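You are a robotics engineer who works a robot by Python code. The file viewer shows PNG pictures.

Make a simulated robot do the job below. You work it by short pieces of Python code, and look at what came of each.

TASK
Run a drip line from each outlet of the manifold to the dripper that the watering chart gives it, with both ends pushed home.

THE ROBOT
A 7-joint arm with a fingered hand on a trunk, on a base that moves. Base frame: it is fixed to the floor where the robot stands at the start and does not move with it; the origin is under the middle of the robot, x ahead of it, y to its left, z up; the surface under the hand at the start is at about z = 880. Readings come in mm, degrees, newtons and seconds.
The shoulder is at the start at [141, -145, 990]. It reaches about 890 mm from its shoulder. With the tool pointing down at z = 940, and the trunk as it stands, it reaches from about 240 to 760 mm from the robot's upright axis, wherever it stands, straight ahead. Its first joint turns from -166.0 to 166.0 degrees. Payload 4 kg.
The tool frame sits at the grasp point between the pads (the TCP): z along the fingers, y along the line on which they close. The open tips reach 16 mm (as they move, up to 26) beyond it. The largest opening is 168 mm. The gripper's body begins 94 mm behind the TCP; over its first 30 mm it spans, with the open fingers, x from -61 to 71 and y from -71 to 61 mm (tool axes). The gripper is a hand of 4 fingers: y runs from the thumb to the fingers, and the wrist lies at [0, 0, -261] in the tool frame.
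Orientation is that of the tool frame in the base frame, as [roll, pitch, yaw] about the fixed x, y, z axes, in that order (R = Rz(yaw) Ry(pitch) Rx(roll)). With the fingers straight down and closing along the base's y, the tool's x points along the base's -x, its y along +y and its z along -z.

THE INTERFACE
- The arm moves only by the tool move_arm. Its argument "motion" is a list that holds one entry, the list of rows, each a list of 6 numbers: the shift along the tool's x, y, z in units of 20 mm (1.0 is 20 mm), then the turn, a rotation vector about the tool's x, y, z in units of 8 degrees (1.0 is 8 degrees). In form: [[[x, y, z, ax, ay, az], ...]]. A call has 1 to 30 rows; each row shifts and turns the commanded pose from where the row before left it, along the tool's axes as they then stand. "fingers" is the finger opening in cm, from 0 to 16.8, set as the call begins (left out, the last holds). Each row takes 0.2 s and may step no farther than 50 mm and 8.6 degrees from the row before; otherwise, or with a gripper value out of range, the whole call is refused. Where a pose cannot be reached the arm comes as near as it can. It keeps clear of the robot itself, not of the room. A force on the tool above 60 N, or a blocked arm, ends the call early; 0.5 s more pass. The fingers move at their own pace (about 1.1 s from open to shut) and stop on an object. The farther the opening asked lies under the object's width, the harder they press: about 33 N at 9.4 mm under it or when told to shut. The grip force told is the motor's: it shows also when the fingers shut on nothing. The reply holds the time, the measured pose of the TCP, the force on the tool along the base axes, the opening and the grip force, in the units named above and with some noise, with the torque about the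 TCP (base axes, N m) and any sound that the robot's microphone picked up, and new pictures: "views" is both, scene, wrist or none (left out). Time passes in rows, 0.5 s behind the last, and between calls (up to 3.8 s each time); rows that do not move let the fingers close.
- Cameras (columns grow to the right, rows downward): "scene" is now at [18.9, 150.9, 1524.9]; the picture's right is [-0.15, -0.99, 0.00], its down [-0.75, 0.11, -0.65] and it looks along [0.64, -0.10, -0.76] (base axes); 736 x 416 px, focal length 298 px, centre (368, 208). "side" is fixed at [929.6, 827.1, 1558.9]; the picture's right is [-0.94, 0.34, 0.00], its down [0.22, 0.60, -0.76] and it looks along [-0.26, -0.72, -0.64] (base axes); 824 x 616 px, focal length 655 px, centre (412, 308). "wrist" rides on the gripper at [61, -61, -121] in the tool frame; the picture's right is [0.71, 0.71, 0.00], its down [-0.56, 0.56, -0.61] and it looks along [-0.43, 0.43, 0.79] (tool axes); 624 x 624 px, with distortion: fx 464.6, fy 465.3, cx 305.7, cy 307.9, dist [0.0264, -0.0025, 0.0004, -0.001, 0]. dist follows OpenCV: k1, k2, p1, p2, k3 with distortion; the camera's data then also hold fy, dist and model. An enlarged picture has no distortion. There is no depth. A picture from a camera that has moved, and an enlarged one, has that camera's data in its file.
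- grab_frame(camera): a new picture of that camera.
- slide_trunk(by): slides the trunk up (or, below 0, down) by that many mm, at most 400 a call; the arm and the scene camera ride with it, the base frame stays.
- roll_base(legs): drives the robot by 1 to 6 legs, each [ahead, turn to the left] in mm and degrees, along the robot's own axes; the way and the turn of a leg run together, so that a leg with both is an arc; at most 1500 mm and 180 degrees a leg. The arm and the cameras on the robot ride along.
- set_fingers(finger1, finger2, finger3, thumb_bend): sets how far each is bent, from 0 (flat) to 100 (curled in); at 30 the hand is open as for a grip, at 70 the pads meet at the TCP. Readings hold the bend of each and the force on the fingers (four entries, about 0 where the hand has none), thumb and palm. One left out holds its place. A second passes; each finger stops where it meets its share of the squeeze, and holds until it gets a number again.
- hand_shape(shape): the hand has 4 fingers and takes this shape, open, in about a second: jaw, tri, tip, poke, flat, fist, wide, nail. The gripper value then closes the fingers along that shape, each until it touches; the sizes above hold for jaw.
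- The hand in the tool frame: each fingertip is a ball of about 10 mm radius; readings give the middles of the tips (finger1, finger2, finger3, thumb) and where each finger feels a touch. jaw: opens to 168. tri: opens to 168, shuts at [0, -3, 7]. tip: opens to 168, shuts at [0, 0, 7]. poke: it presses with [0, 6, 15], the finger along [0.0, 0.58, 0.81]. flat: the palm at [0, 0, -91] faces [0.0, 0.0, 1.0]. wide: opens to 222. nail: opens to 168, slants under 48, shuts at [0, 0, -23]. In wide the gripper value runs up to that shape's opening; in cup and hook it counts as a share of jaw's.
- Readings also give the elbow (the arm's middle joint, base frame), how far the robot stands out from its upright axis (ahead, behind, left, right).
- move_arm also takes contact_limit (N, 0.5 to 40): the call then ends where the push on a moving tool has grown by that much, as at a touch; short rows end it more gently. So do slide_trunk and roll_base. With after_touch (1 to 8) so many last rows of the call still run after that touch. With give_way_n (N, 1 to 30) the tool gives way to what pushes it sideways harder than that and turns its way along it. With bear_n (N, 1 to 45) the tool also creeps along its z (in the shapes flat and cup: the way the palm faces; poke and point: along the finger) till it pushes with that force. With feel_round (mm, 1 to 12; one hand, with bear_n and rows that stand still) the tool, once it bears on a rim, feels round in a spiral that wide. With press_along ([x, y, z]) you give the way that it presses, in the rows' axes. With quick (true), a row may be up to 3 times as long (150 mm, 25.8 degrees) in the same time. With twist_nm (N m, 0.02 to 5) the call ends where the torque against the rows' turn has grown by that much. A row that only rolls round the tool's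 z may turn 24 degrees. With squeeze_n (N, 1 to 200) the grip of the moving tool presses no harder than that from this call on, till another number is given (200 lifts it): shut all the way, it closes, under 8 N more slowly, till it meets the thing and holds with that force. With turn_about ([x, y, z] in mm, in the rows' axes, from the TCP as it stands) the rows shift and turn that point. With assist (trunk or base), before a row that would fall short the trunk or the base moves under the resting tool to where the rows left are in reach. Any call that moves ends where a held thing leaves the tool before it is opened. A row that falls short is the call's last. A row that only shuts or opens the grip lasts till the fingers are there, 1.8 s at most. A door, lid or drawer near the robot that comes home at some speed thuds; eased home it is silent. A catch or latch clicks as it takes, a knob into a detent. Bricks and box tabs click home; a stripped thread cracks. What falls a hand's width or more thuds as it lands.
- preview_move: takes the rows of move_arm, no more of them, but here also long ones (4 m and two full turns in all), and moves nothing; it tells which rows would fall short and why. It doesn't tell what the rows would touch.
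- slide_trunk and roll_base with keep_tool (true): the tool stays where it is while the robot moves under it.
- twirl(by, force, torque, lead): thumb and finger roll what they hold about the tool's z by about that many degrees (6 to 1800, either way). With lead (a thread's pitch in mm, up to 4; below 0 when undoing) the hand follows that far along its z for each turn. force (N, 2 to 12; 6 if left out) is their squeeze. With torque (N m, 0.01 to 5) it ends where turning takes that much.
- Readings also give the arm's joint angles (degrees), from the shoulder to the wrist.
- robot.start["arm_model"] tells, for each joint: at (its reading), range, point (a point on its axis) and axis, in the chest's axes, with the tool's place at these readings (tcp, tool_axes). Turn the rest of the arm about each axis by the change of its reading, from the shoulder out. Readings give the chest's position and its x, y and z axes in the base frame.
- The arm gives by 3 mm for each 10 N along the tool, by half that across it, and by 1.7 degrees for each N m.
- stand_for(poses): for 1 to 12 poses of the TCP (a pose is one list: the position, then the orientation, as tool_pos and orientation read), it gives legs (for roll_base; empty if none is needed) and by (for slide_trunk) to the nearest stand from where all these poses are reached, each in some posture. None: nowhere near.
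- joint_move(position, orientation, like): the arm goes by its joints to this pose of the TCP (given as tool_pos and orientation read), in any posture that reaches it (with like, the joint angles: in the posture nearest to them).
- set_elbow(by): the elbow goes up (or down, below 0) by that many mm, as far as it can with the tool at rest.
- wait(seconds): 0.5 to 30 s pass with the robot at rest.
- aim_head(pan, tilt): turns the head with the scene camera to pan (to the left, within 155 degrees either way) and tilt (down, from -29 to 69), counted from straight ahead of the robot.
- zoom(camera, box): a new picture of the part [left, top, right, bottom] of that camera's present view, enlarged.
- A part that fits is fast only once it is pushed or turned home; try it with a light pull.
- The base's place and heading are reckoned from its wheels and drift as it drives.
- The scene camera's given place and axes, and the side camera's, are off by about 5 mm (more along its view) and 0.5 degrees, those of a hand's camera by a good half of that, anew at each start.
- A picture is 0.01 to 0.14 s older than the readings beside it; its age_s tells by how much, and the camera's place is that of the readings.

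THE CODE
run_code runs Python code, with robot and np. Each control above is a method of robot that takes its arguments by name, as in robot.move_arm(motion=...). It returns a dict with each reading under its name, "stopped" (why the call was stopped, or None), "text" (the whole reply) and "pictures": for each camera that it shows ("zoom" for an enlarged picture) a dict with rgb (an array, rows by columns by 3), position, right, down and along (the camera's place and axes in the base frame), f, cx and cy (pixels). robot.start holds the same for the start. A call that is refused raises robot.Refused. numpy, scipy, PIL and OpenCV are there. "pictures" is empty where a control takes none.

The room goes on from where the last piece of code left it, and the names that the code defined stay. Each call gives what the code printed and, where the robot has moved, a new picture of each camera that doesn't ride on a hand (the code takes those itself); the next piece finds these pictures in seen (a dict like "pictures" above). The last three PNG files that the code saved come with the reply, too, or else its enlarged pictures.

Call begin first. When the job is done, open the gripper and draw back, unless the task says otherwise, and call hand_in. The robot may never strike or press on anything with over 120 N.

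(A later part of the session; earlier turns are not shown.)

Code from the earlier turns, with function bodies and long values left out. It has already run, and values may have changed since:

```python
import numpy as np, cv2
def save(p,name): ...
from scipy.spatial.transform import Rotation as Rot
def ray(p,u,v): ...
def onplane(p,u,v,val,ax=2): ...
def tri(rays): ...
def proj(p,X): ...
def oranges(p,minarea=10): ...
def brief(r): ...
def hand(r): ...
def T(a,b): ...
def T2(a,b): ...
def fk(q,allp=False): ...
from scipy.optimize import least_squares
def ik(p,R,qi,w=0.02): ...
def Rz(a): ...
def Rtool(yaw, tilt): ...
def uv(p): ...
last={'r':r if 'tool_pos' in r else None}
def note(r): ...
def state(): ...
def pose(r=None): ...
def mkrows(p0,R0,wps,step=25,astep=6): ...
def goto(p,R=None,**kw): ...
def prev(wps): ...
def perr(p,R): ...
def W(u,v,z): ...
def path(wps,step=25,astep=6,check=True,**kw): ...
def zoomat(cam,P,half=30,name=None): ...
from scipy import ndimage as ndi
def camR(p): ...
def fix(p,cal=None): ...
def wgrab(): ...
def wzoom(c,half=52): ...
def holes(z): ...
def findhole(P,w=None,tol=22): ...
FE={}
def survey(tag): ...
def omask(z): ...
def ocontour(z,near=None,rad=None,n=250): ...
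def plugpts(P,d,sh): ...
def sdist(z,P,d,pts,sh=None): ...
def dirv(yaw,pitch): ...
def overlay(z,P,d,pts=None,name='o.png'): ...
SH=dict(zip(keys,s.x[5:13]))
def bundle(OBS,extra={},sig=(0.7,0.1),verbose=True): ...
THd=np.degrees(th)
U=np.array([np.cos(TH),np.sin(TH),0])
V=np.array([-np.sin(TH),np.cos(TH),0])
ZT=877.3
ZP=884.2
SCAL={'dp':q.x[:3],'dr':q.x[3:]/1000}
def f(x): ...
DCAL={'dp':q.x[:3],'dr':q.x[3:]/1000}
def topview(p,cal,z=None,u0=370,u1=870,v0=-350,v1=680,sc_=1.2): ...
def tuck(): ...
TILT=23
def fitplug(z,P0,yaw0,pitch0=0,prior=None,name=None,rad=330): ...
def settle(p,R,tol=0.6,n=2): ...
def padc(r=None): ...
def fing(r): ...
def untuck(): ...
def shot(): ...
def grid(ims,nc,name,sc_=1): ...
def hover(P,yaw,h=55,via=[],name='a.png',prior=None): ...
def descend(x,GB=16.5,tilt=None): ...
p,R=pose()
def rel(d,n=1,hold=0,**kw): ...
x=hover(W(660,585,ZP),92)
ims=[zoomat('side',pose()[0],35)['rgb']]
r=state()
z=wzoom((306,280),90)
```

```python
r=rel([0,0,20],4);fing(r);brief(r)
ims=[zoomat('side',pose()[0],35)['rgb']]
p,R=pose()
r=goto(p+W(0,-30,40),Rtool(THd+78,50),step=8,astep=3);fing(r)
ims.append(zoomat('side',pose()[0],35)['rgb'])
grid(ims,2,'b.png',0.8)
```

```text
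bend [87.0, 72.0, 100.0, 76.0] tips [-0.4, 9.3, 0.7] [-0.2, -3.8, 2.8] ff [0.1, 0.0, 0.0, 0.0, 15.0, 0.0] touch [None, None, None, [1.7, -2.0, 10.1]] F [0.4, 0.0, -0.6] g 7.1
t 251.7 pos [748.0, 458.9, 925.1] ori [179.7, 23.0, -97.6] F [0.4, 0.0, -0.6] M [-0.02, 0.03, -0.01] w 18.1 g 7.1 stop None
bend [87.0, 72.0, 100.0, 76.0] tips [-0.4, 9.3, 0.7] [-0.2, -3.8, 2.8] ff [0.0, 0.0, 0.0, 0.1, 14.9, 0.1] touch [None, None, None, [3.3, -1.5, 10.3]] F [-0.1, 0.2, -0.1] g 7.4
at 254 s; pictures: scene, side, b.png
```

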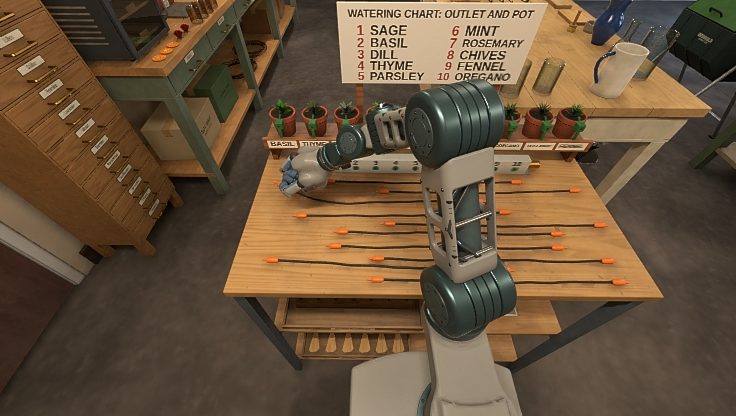

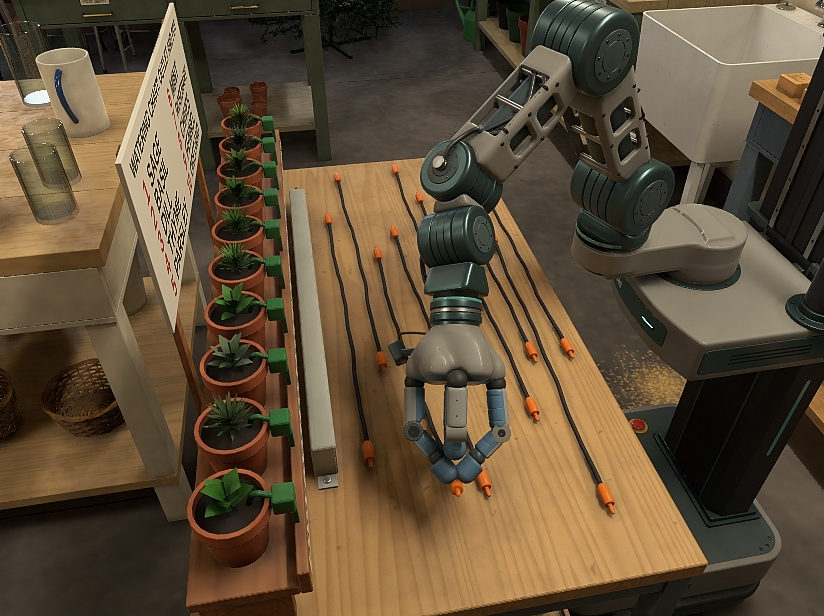

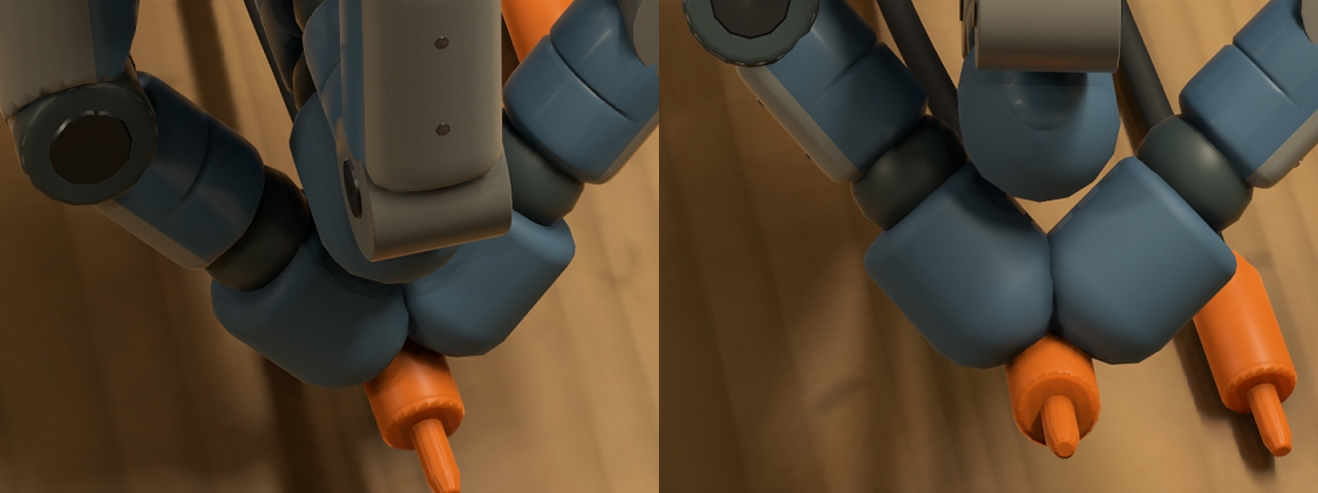

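```python
def omask(z):
    a=cv2.GaussianBlur(z['rgb'],(0,0),1.0).astype(float)+1
    m=(a[...,1]/a[...,0]<0.60)&(a[...,2]/a[...,0]<0.42)&(a[...,0]>75)&((a[...,1]+a[...,2])/a[...,0]<0.90)
    return ndi.binary_fill_holes(ndi.binary_opening(m,iterations=2))
def multifit(views,x0,prior,names=None):
    # views: list of (fixed cam, pts, sigma of camera offset)
    nv=len(views)
    def f(x,sc_):
        out=[]
        for i,(z,pts,sg) in enumerate(views):
            e=sdist(z,x[:3]+x[5+3*i:8+3*i],dirv(x[3],x[4]),pts)/sc_
            out.append(0.5*np.sign(e)*np.sqrt(np.log1p(e*e)));out.append(x[5+3*i:8+3*i]/sg)
        return np.r_[np.concatenate(out),prior(x)]
    x=np.r_[x0,np.zeros(3*nv)]
    for sc_ in (2,0.5,0.12): s_=least_squares(f,x,args=(sc_,),max_nfev=60);x=s_.x
    sdv=np.sqrt(np.diag(np.linalg.inv(s_.jac.T@s_.jac)))
    ims=[overlay(z,x[:3]+x[5+3*i:8+3*i],dirv(x[3],x[4]),pts,None) for i,(z,pts,sg) in enumerate(views)]
    return x,sdv,ims
def totool(x,pr=None):
    p,R=pr or pose();return R.T@(x[:3]-p),R.T@dirv(x[3],x[4])
def toworld(Pt,dt,pr=None):
    p,R=pr or pose();d=R@dt;return np.r_[p+R@Pt,np.degrees(np.arctan2(d@V,d@U)),np.degrees(np.arcsin(d[2]))]
state()
dt0=np.array([-np.cos(np.radians(TILT)),0,np.sin(np.radians(TILT))]);Pt0=np.array([4,2.5,14])+16.5*dt0
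x0=toworld(Pt0,dt0)
zs=fix(zoomat('side',x0[:3],25),DCAL);zw=fix(wzoom((330,250),60))
ps=ocontour(zs,proj(zs,x0[:3]),120);pw=ocontour(zw,proj(zw,x0[:3]-22*dirv(*x0[3:])),150)
x,sdv,ims=multifit([(zs,ps,2.0),(zw,pw,0.05)],x0,lambda x:[(x[3]-x0[3])/8,(x[4]-x0[4])/8])
np.set_printoptions(precision=2);print(x0,x,sdv);Pt,dt=totool(x);print(Pt,dt,Pt-16.5*dt,dt0);np.set_printoptions(precision=1)
grid(ims,2,'a.png')
```

```text
[749.19 453.06 959.49  77.96  26.9 ] [748.35 459.02 954.94  81.86  26.31   3.09   0.49  -0.88  -0.    -0.     0.  ] [0.13 1.15 0.48 0.23 0.34 0.44 1.37 1.48 0.05 0.05 0.05]
[-11.06   5.48  27.38] [-0.92  0.06  0.4 ] [ 4.04  4.47 20.8 ] [-0.92  0.    0.39]
at 255 s; pictures: scene, side, a.png
```

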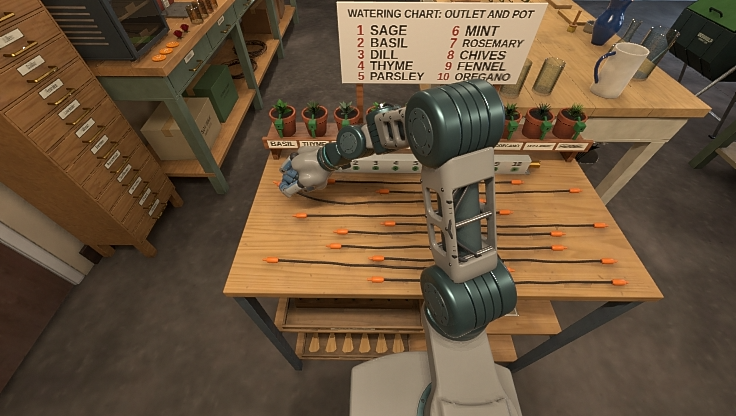

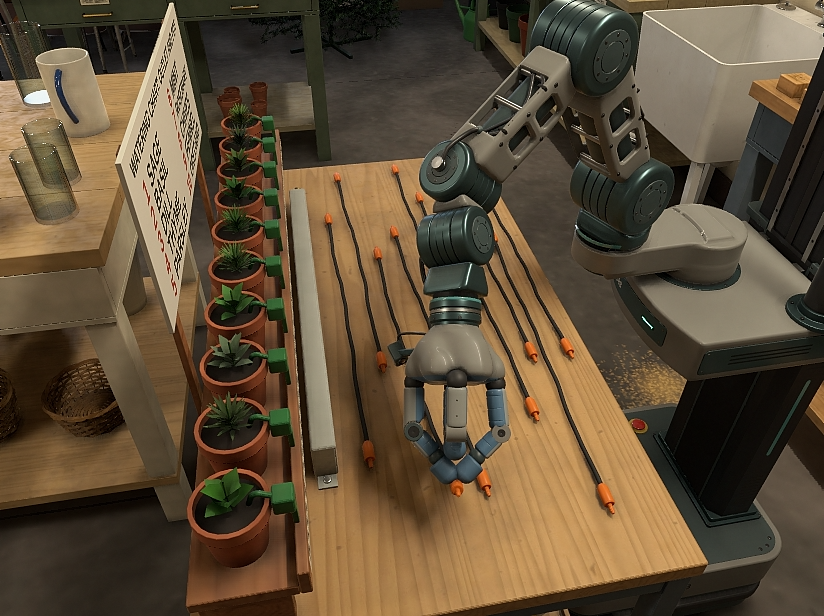

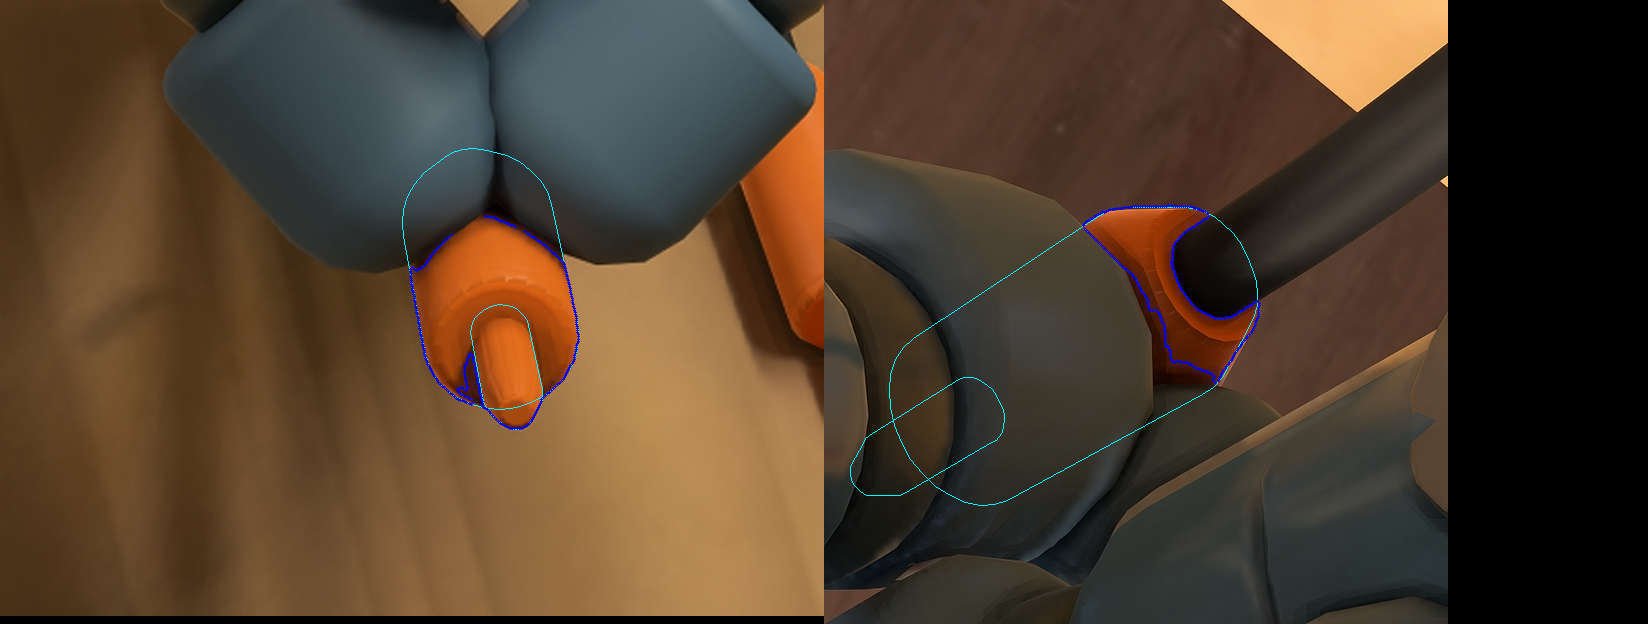

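```python
def tprior(x0,ysd=0.4,asd=8):
    pr=pose()
    def f(x):
        Pt,dt=totool(x,pr);G=Pt-16.5*dt
        return [(G[1]-2.6)/ysd,(x[3]-x0[3])/asd,(x[4]-x0[4])/asd]
    return f
x,sdv,ims=multifit([(zs,ps,3.0),(zw,pw,0.05)],x0,tprior(x0))
np.set_printoptions(precision=2);Pt,dt=totool(x);print(x,Pt,dt,Pt-16.5*dt);np.set_printoptions(precision=1)
H={'P':Pt,'d':dt}
def align(dt,yaw=0,pitch=0):
    # tool orientation that puts the in-hand plug direction along (yaw,pitch), pinch axis as level as possible
    d=dirv(yaw,pitch);lat=np.cross([0,0,1.],d);lat/=np.linalg.norm(lat)
    yt=np.array([0,1.,0])*(1 if dt[0]<0 else -1);yt=yt-dt*(yt@dt);yt/=np.linalg.norm(yt)
    return np.stack([d,lat,np.cross(d,lat)],1)@np.stack([dt,yt,np.cross(dt,yt)],1).T
def tippose(T,yaw=0,pitch=0):
    R=align(H['d'],yaw,pitch);return T-R@(H['P']+SH['Lb']*H['d']),R
def tipnow():
    p,R=pose();return p+R@(H['P']+SH['Lb']*H['d'])
M=FE['M1']
r=path([tippose(W(690,500,960),40),tippose(M+W(-60,0,45)),tippose(M+W(-30,0,0))],step=12,astep=4);fing(r);state();print(uv(tipnow()-M))
h=findhole(M);print(h and (h['err'],h['dia']))
save(wgrab(),'a.png')
zoomat('side',M+W(-20,0,20),55,'b.png');
```

```text
[748.58 455.65 956.27  81.86  26.34   2.84   3.81  -2.28  -0.01   0.     0.  ] [-10.12   4.02  24.2 ] [-0.92  0.06  0.4 ] [ 4.98  3.01 17.62]
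bend [87.0, 72.0, 100.0, 76.0] tips [-0.4, 9.3, 0.7] [-0.2, -3.8, 2.8] ff [0.1, 0.0, 0.0, 0.1, 14.9, 0.1] touch [None, None, None, [3.5, -2.0, 9.9]] F [0.5, 0.2, 0.1] g 7.3
[-31.8  -0.6  -0.9]
None
at 261 s; pictures: scene, side, a.png, b.png
```

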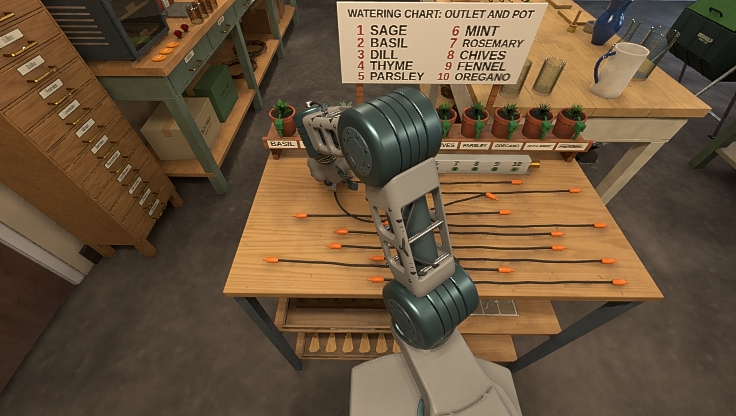

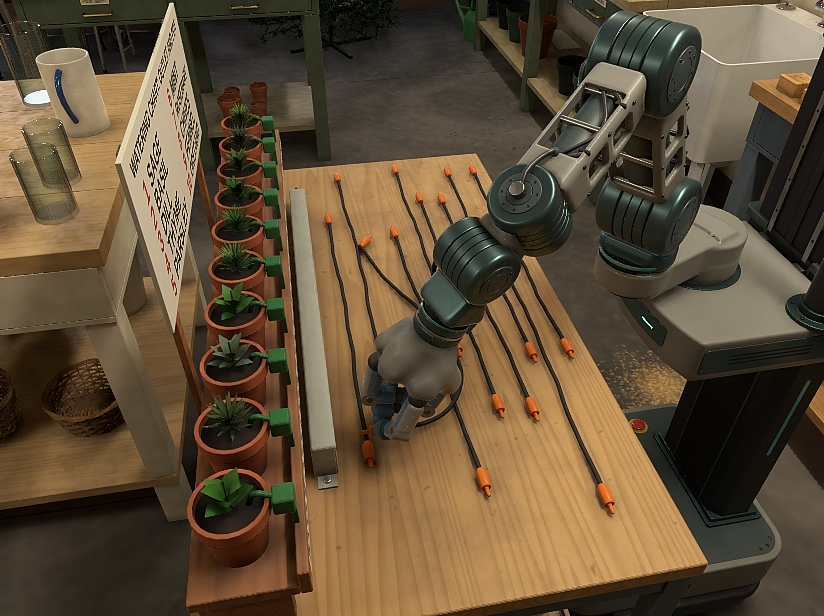

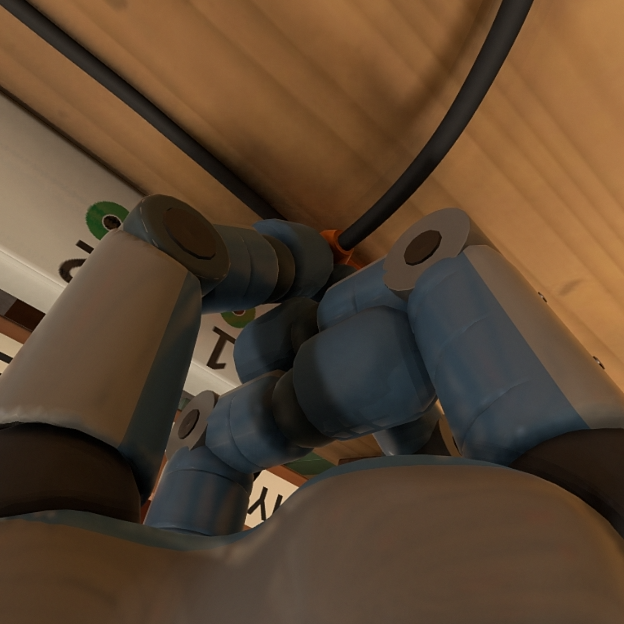

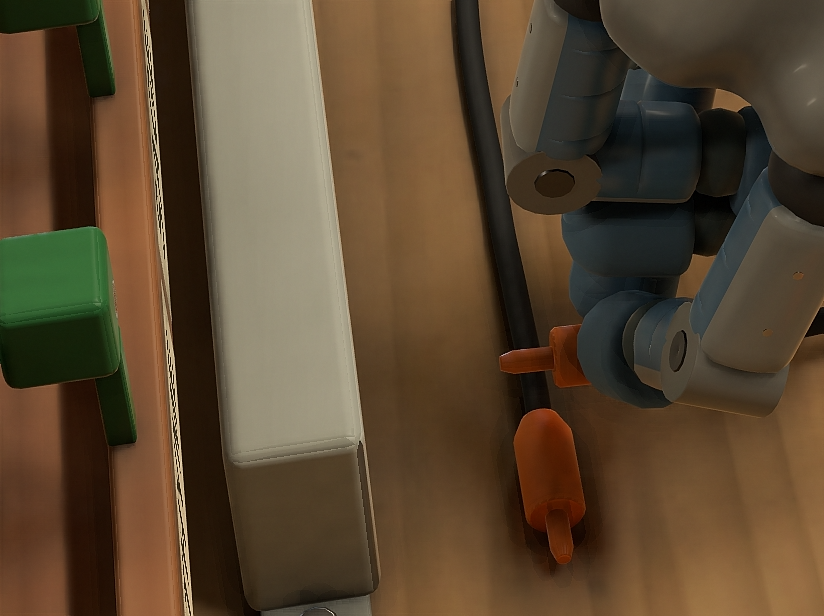

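```python
r=goto(*tippose(M+W(-5,0,0)),step=6);state();e=tipnow()-M;print(uv(e),perr(*tippose(M+W(-5,0,0)))[1])
ims=[zoomat('side',M+W(-12,0,8),30)['rgb']]
r=rel(W(19,0,0),19,contact_limit=4);fing(r);r=state();print(uv(tipnow()-M),r['contact_force']);print(r['text'][-300:])
ims.append(zoomat('side',M+W(-12,0,8),30)['rgb']);grid(ims,2,'a.png',0.8)
```

```text
[-4.1 -0.3 -1.1] [ 0.1 -0.1 -0.1]
STOP stopped in row 7: the force on the tool changed by as much as was asked; the commanded pos
bend [87.0, 72.0, 100.0, 76.0] tips [-0.4, 9.3, 0.7] [-0.2, -3.8, 2.8] ff [0.0, 0.1, 0.1, 0.1, 15.1, 0.0] touch [None, None, None, [2.9, -1.6, 9.9]] F [-0.5, 0.6, -0.7] g 7.2
[ 1.   0.3 -0.1] [-0.3, 1.3, -0.9]
 [472.9, 235.0, 1291.6]
trunk travel left (down, up): [-554.0, 36.0]
robot x, y, heading: [120.7, 150.6, -9.4]
stands out: [691.0, 257.0, 328.0, 267.0]
chest position: [121.2, 148.5, 1069.4]
chest axes: [[0.986, -0.1667, 0.0], [0.1667, 0.986, -0.0002], [0.0, 0.0002, 1.0]]
head pan, tilt: [0.0, 50.1]
at 266 s; pictures: scene, side, a.png
```

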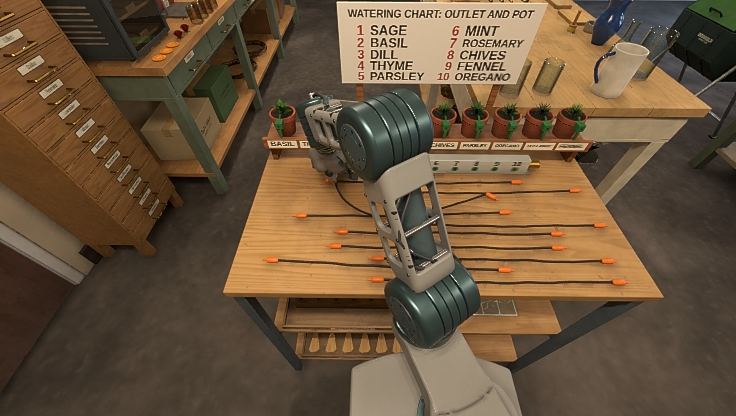

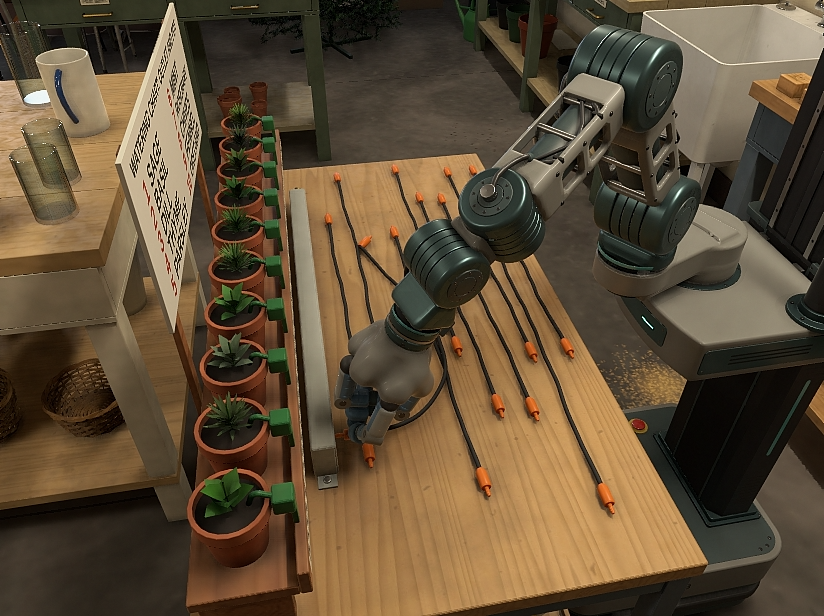

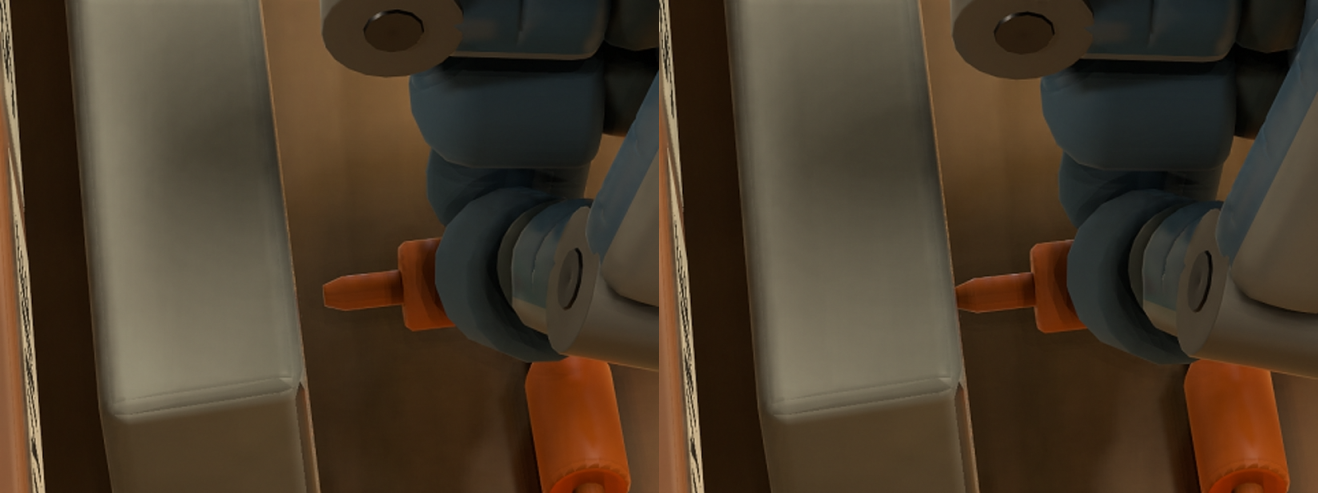

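```python
def feel(bear=10,rad=4,n=5):
    p,R=pose();r=note(robot.move_arm(motion=[[[0]*6]*n],bear_n=bear,feel_round=rad,press_along=[float(a) for a in R.T@U]))
    return r
r=feel();print(r['text']);print(uv(tipnow()-M))
ims=[zoomat('side',M+W(-12,0,8),30)['rgb'],wzoom((330,250),60)['rgb']];grid(ims,2,'a.png',0.8)
```

```text
time: 282.4
tool_pos: [836.1, 291.8, 919.7]
orientation: [-180.0, 23.2, 166.9]
contact_force: [-9.4, 0.9, 1.1]
mean force: [-8.11, 0.52, 0.64]
moment: [-0.02, 0.06, -0.02]
gripper_width: 17.6
grip_force: 0.0
shape: fingers
bend: [87.0, 72.0, 100.0, 76.0]
finger forces: [0.1, 0.0, 0.0, 0.1, 0.1, 0.0]
fingertips: [[-15.8, 0.3, -25.6], [-0.2, 8.3, 1.2], [23.4, -0.3, -55.3], [0.3, -3.1, 2.3]]
joint angles: [-21.9, -10.5, 29.5, 92.9, 16.9, 37.4, -66.8]
elbow: [489.9, 238.0, 1281.4]
joints allow a turn about the tool's z of: [240.0, -100.0]
the tool went since the first touch: [19.9, -3.0, -1.1]
trunk travel left (down, up): [-554.0, 36.0]
robot x, y, heading: [120.6, 150.6, -9.4]
stands out: [711.0, 257.0, 328.0, 267.0]
chest position: [119.2, 148.7, 1069.3]
chest axes: [[0.986, -0.1666, 0.0008], [0.1666, 0.986, 0.0], [-0.0008, 0.0002, 1.0]]
head pan, tilt: [0.0, 50.1]
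[22.2 -0.3 -1. ]
at 282 s; pictures: scene, side, a.png
```

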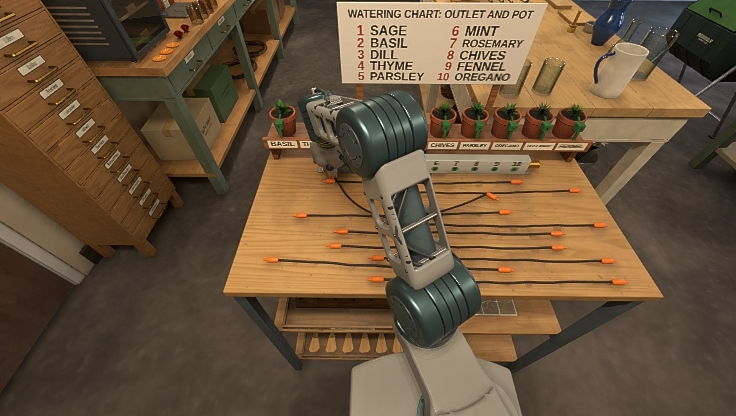

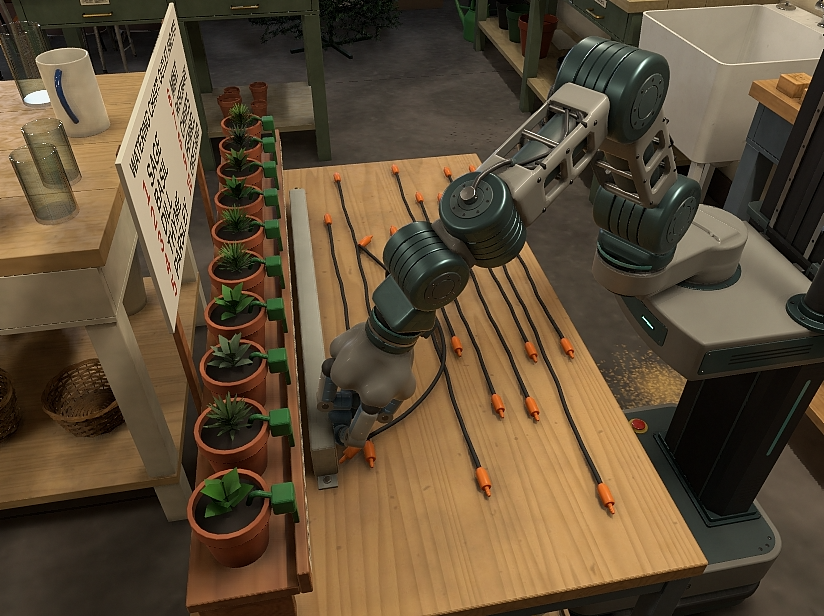

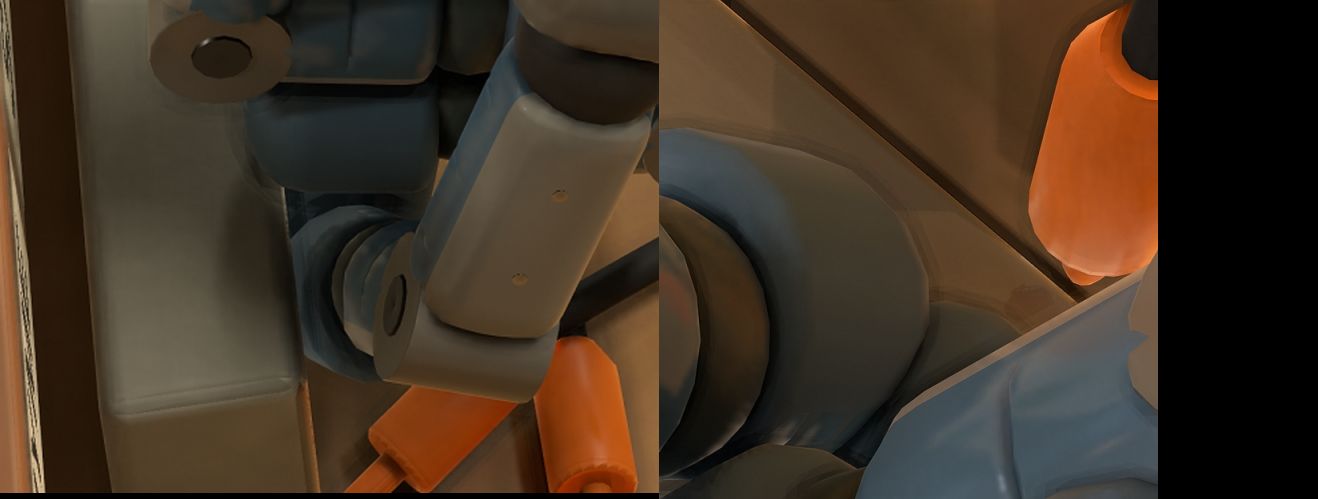

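```python
rel(W(-35,0,8),5);rel(W(-20,0,80),5)
note(robot.set_fingers(finger2=58,thumb_bend=58))
PARK=(W(520,-300,1090),Rtool(THd-30,15))
def look(name='a.png',side=False):
    s=robot.grab_frame(camera='scene')['pictures']['scene']
    c0=proj(s,W(850,690,ZT));c1=proj(s,W(380,-360,ZT));c2=proj(s,W(380,690,ZT))
    z=robot.zoom(camera='scene',box=[float(c2[0]),float(c0[1]-45),float(min(c1[0],736)),float(c1[1]+5)])['pictures']['zoom']
    im=topview(z,SCAL);save(im,name);return z
path([(W(620,300,1060),Rtool(THd,TILT)),(W(600,-100,1100),Rtool(THd,15)),PARK]);state()
z=look();zoomat('side',W(700,400,890),90,'b.png');
```

```text
at 294 s; pictures: scene, side, a.png, b.png
```

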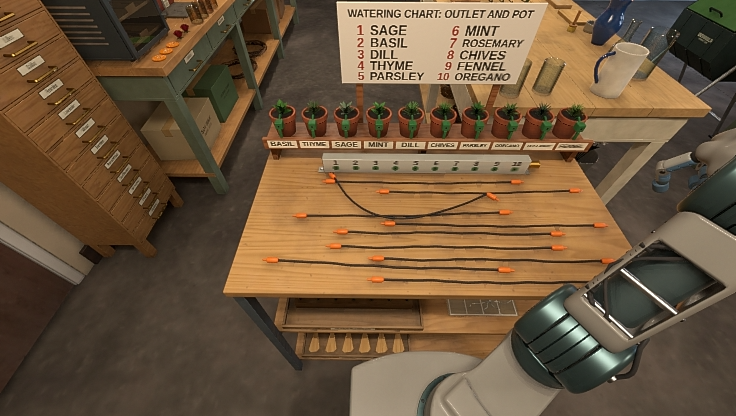

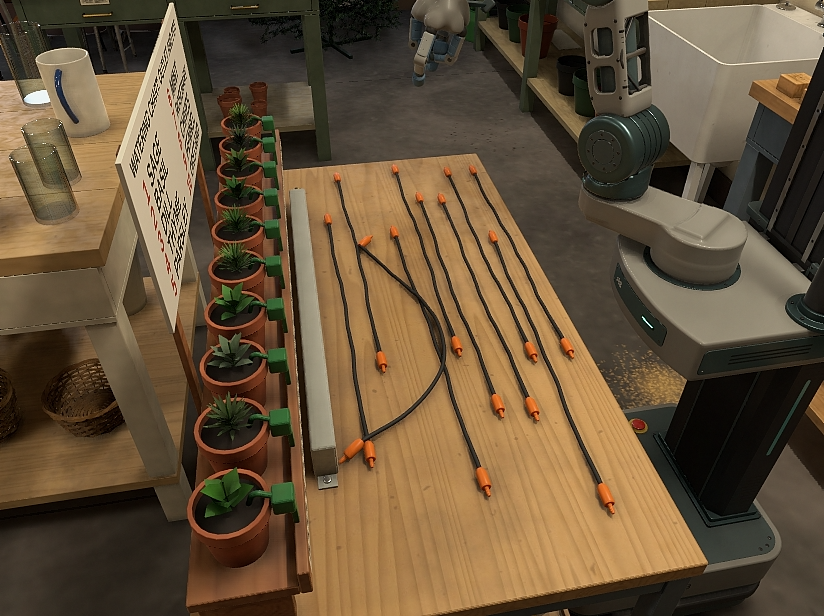

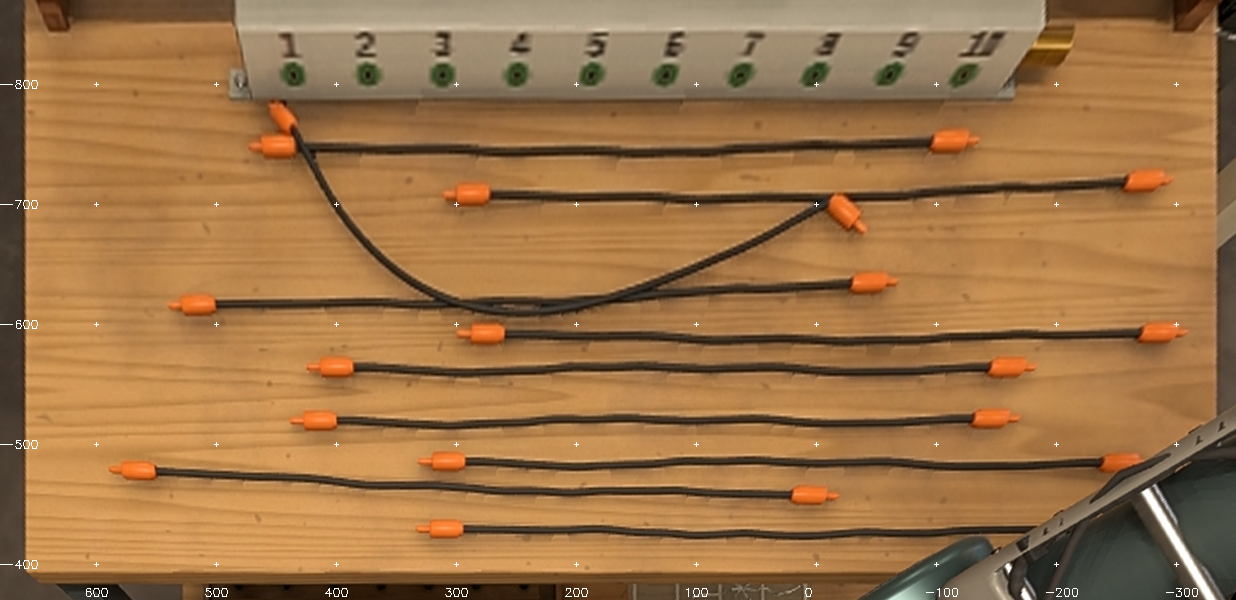

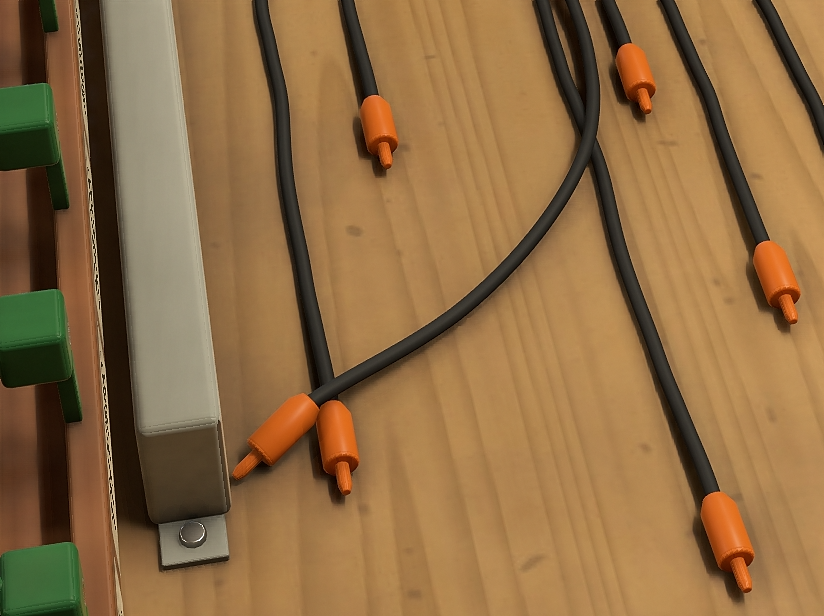

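```python
note(robot.set_fingers(finger2=62,thumb_bend=62))
x=hover(W(614,519,ZP),90,via=[(W(600,-100,1100),Rtool(THd,15)),(W(620,300,1060),Rtool(THd+30,TILT))])
descend(x);z0=pose()[0][2]
r=rel([0,0,-3],3);fing(r);print(pose()[0][2]-z0)
ims=[zoomat('side',pose()[0],35)['rgb']]
r=note(robot.set_fingers(finger2=70,thumb_bend=70));fing(r)
for i in range(3): r=state();fing(r)
print(pose()[0][2]-z0)
ims.append(zoomat('side',pose()[0],35)['rgb'])
z=wzoom((306,280),90);save(z,'c.png')
grid(ims,2,'b.png',0.8)
```

```text
plug [612.9 524.2 885.3] [91.9 -0.3] q 0.6 252 j [-7.3, -24.8, 16.9, 107.3, -25.2, 39.9, -129.0]
STOP stopped in row 11: the force on the tool changed by as much as was asked; the commanded pose now lies on the row's line, as far along as the tool got
err (array([-0.6,  0.6, 10.2]), array([-0. , -0.1,  0.1]))
bend [87.0, 62.0, 100.0, 64.0] tips [0.1, 25.9, 7.3] [-0.3, -25.5, 7.8] ff [0.0, 1.6, 0.0, 0.0, 2.6, 0.0] touch [None, [6.3, 27.9, 18.8], None, [6.9, -26.7, 19.7]] F [1.2, -1.4, 3.9] g 2.2
STOP stopped in row 2: the held thing left the tool; the commanded pose is now the measured one
bend [87.0, 62.0, 100.0, 63.0] tips [-0.1, 27.2, 7.0] [0.3, -25.3, 7.4] ff [0.0, 0.1, 0.1, 0.0, 4.7, 0.1] touch [None, None, None, [5.3, -27.0, 17.3]] F [2.0, -0.8, 5.0] g 2.4
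0.09999999999990905
bend [87.0, 70.0, 100.0, 70.0] tips [-0.4, 9.3, 6.9] [0.3, -15.8, 10.0] ff [0.0, 3.4, 0.0, 0.0, 11.4, 0.1] touch [None, [2.7, 3.3, 10.9], None, [4.2, -15.1, 19.0]] F [1.2, -1.1, 9.3] g 6.8
bend [87.0, 72.0, 100.0, 70.0] tips [0.1, 6.1, 3.8] [-0.4, -14.2, 11.0] ff [0.0, 2.0, 0.0, 0.0, 8.3, 0.0] touch [None, [1.8, 1.6, 10.1], None, [5.8, -15.2, 19.0]] F [2.4, -0.8, 7.7] g 4.9
bend [87.0, 68.0, 100.0, 70.0] tips [0.1, 11.4, 8.0] [-0.4, -14.2, 11.0] ff [0.0, 1.0, 0.1, 0.0, 7.5, 0.0] touch [None, [0.4, 4.0, 11.6], None, [4.8, -13.8, 19.3]] F [1.7, -2.4, 7.9] g 4.3
bend [87.0, 69.0, 100.0, 70.0] tips [0.9, 10.7, 7.3] [-0.4, -14.2, 11.0] ff [0.1, 1.3, 0.1, 0.0, 9.2, 0.1] touch [None, [1.8, 3.6, 11.0], None, [3.7, -14.4, 18.8]] F [2.0, -0.7, 7.6] g 5.3
1.2999999999999545
at 312 s; pictures: scene, side, a.png, c.png, b.png
```

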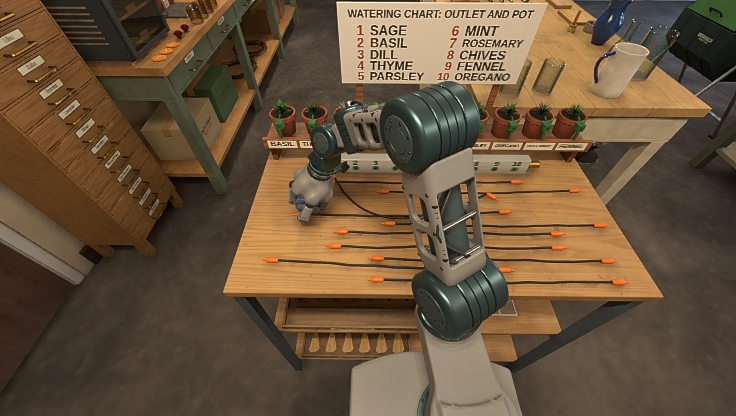

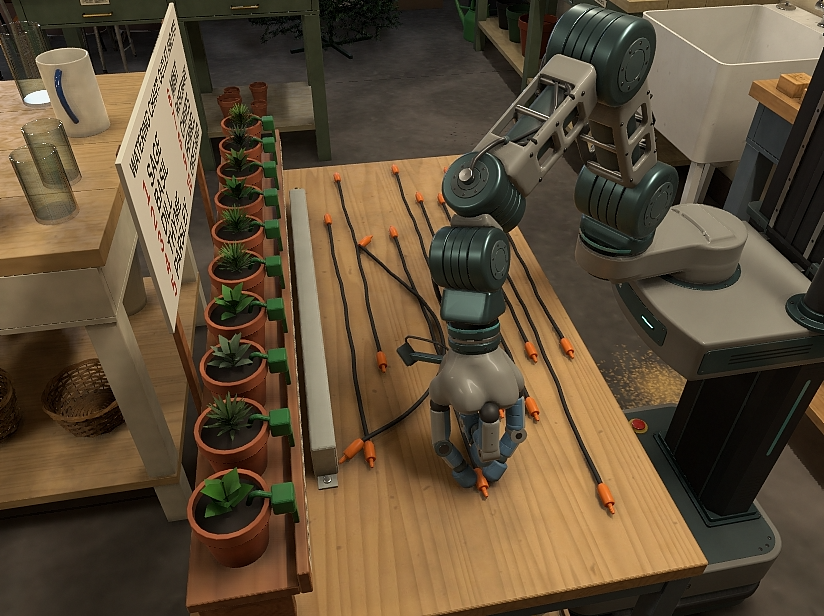

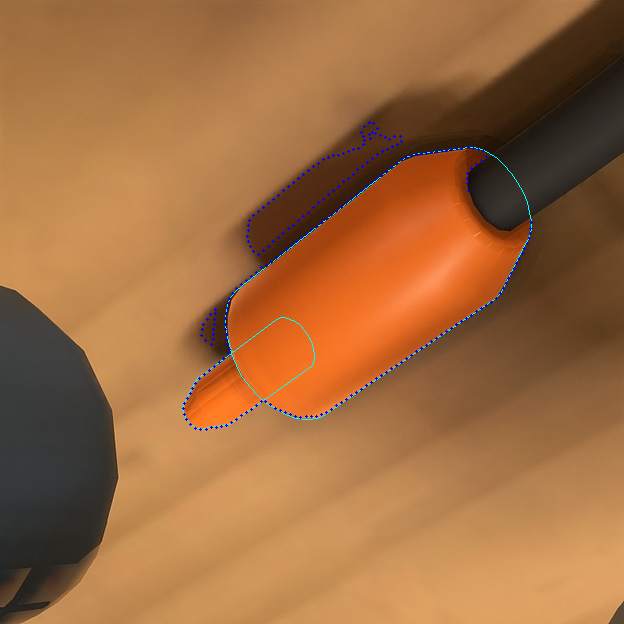

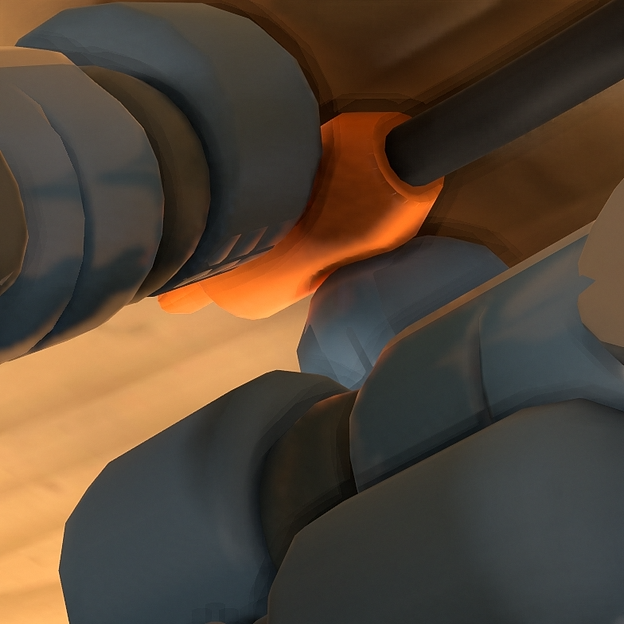

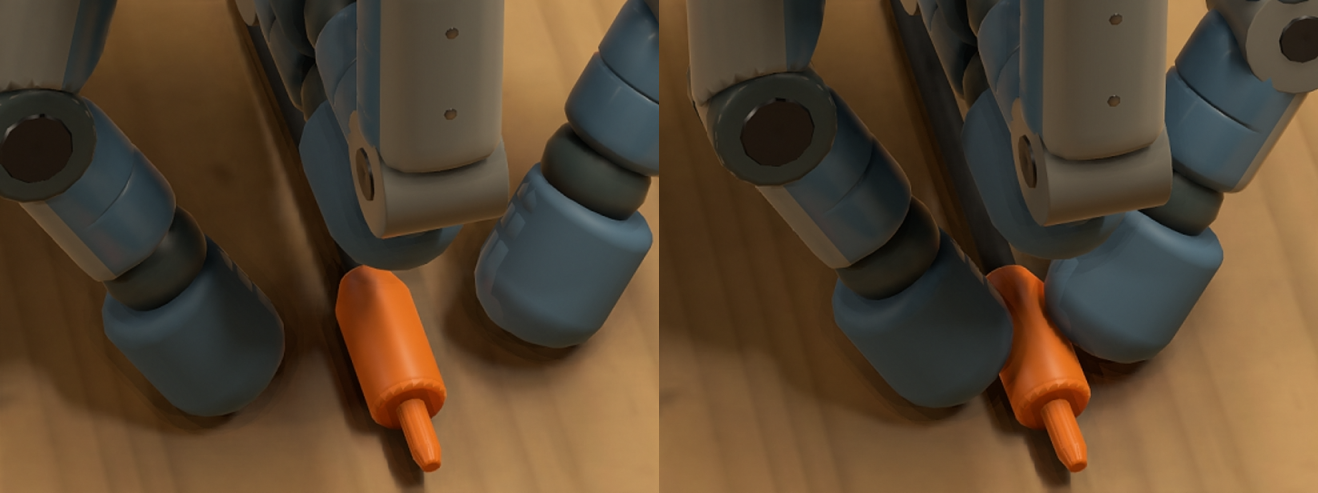

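```python
ims=[]
for i in range(4):
    r=rel([0,0,2.5],2);fing(r);print(round(pose()[0][2]-z0,1))
    if i%2: ims.append(zoomat('side',pose()[0],35)['rgb'])
for i in range(2): r=state();fing(r)
grid(ims,2,'b.png',0.8)
```

```text
bend [87.0, 70.0, 100.0, 70.0] tips [0.4, 7.6, 6.7] [-0.5, -16.1, 9.4] ff [0.1, 3.6, 0.0, 0.1, 3.4, 0.0] touch [None, [0.6, 2.0, 11.0], None, [1.5, -10.3, 14.2]] F [0.6, -0.3, 4.0] g 3.1
2.3
STOP stopped in row 2: the held thing left the tool; the commanded pose is now the measured one
bend [87.0, 69.0, 100.0, 70.0] tips [0.4, 11.1, 7.4] [0.2, -13.6, 9.7] ff [0.0, 2.1, 0.0, 0.1, 0.8, 0.1] touch [None, [2.0, 4.4, 10.7], None, [2.5, -6.5, 13.1]] F [-1.0, 0.0, 1.1] g 1.6
2.1
STOP stopped in row 2: the held thing left the tool; the commanded pose is now the measured one
bend [87.0, 70.0, 100.0, 70.0] tips [-0.1, 10.2, 6.6] [0.2, -13.6, 9.7] ff [0.0, 0.3, 0.1, 0.0, 0.3, 0.0] touch None F [-0.3, -0.4, -0.1] g 0.2
5.1
bend [87.0, 70.0, 100.0, 70.0] tips [-0.1, 10.2, 6.6] [0.2, -13.6, 9.7] ff [0.0, 0.1, 0.0, 0.1, 0.0, 0.0] touch None F [0.4, 0.4, -0.6] g 0.0
6.4
bend [87.0, 70.0, 100.0, 70.0] tips [-0.1, 10.2, 6.6] [0.2, -13.6, 9.7] ff [0.0, 0.1, 0.0, 0.1, 0.0, 0.0] touch None F [-0.2, 0.3, 0.4] g 0.0
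bend [87.0, 70.0, 100.0, 70.0] tips [-0.1, 10.2, 6.6] [0.2, -13.6, 9.7] ff [0.0, 0.1, 0.0, 0.1, 0.0, 0.1] touch None F [-0.3, 0.3, -0.5] g 0.1
at 317 s; pictures: scene, side, b.png
```

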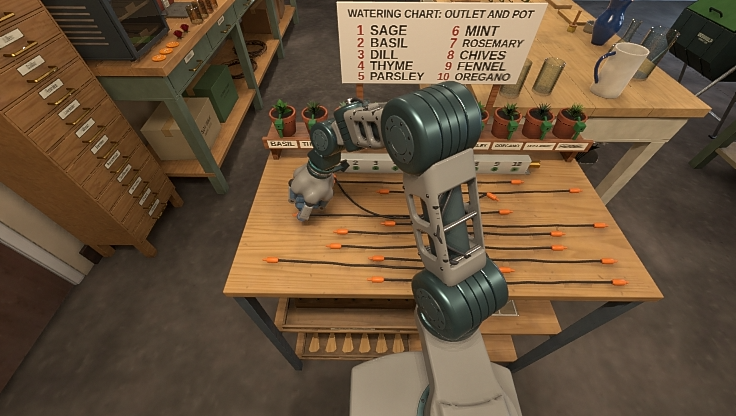

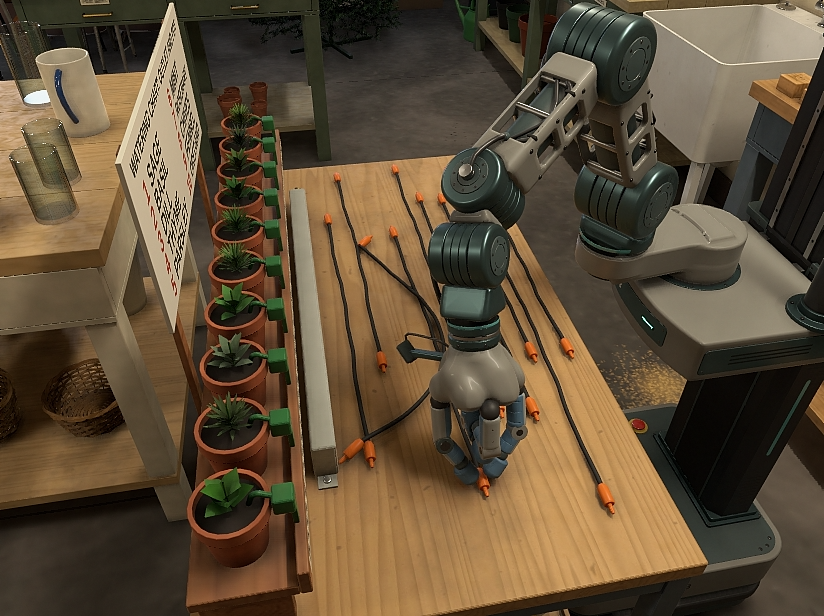

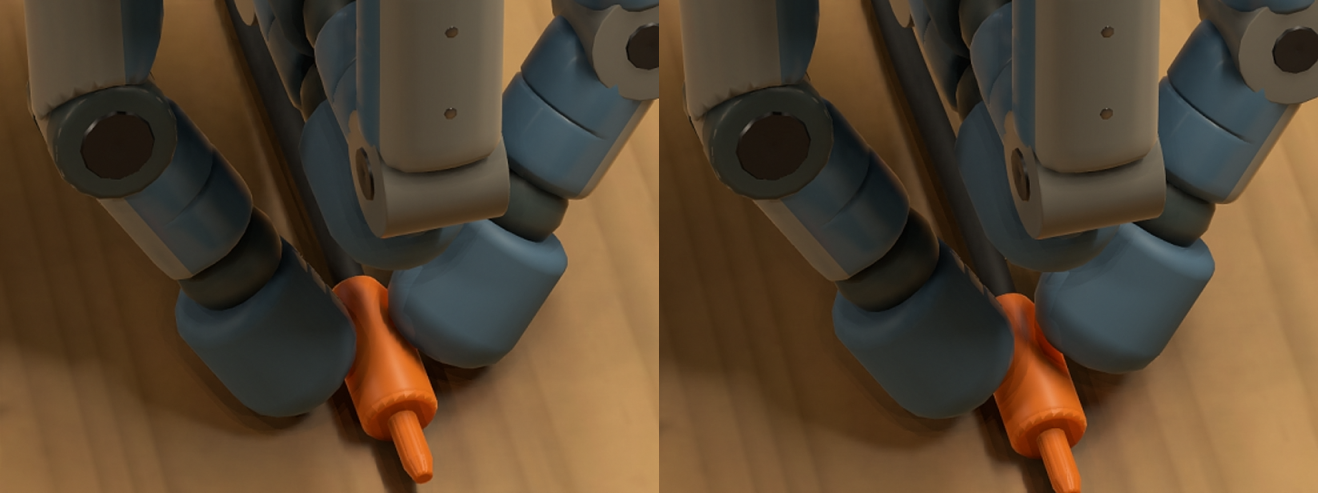

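```python
r=note(robot.set_fingers(finger2=60,thumb_bend=55));rel([0,0,45],3)
r=note(robot.set_fingers(finger2=77,thumb_bend=55));r=state();fing(r);r=state();hand(r)
REV=False
def Rh(yaw,tilt,roll,rev=None):
    rev=REV if rev is None else rev
    R0=np.array([[-1,0,0],[0,1,0],[0,0,-1.]])
    if rev: R0=R0@Rz(180)
    return Rz(THd+yaw)@Rot.from_euler('y',-tilt,degrees=True).as_matrix()@R0@Rot.from_euler('x',roll,degrees=True).as_matrix()
R=Rh(0,0,20);print(R.T@[0,0,1])
ROLL=20
PT=np.array([3.,-19,6])   # where the plug's grip point should be, tool frame
def hover(P,yaw,h=50,via=[],name='a.png',prior=None):
    R=Rh(yaw,TILT,ROLL)
    path(via+[(P-8*dirv(yaw,0)+[0,0,h]-R@PT,R)]);state()
    w=wgrab();z=wzoom(proj(fix(w),P),70)
    x,q_,n_=fitplug(z,P+10*dirv(yaw,0),yaw,name=name,prior=prior);print('plug',uv(x[:3]),x[3:],'q',round(q_,2),n_,'j',last['r']['joint angles']);return x
x=hover(W(613,514,ZP),92)
save(wgrab(),'b.png');zoomat('side',pose()[0],50,'c.png');
```

```text
bend [87.0, 77.0, 100.0, 55.0] tips [0.0, -3.5, -4.5] [-0.3, -41.1, 6.7] ff [0.0, 0.1, 0.0, 0.0, 0.0, 0.0] touch None F [-0.1, 0.0, 0.3] g 0.0
fingers [87.0, 77.0, 100.0, 55.0] [[-15.8, 0.3, -25.6], [0.0, -3.5, -4.5], [23.4, -0.3, -55.3], [-0.3, -41.1, 6.7]] [0.1, 0.0, 0.0, 0.1, 0.0, 0.0]
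[ 0.  -0.3 -0.9]
plug [615.8 523.6 885.8] [91.8 -0.8] q 0.65 277 j [-11.9, -35.3, 2.6, 130.5, -1.0, 16.6, -130.1]
at 323 s; pictures: scene, side, a.png, b.png, c.png
```

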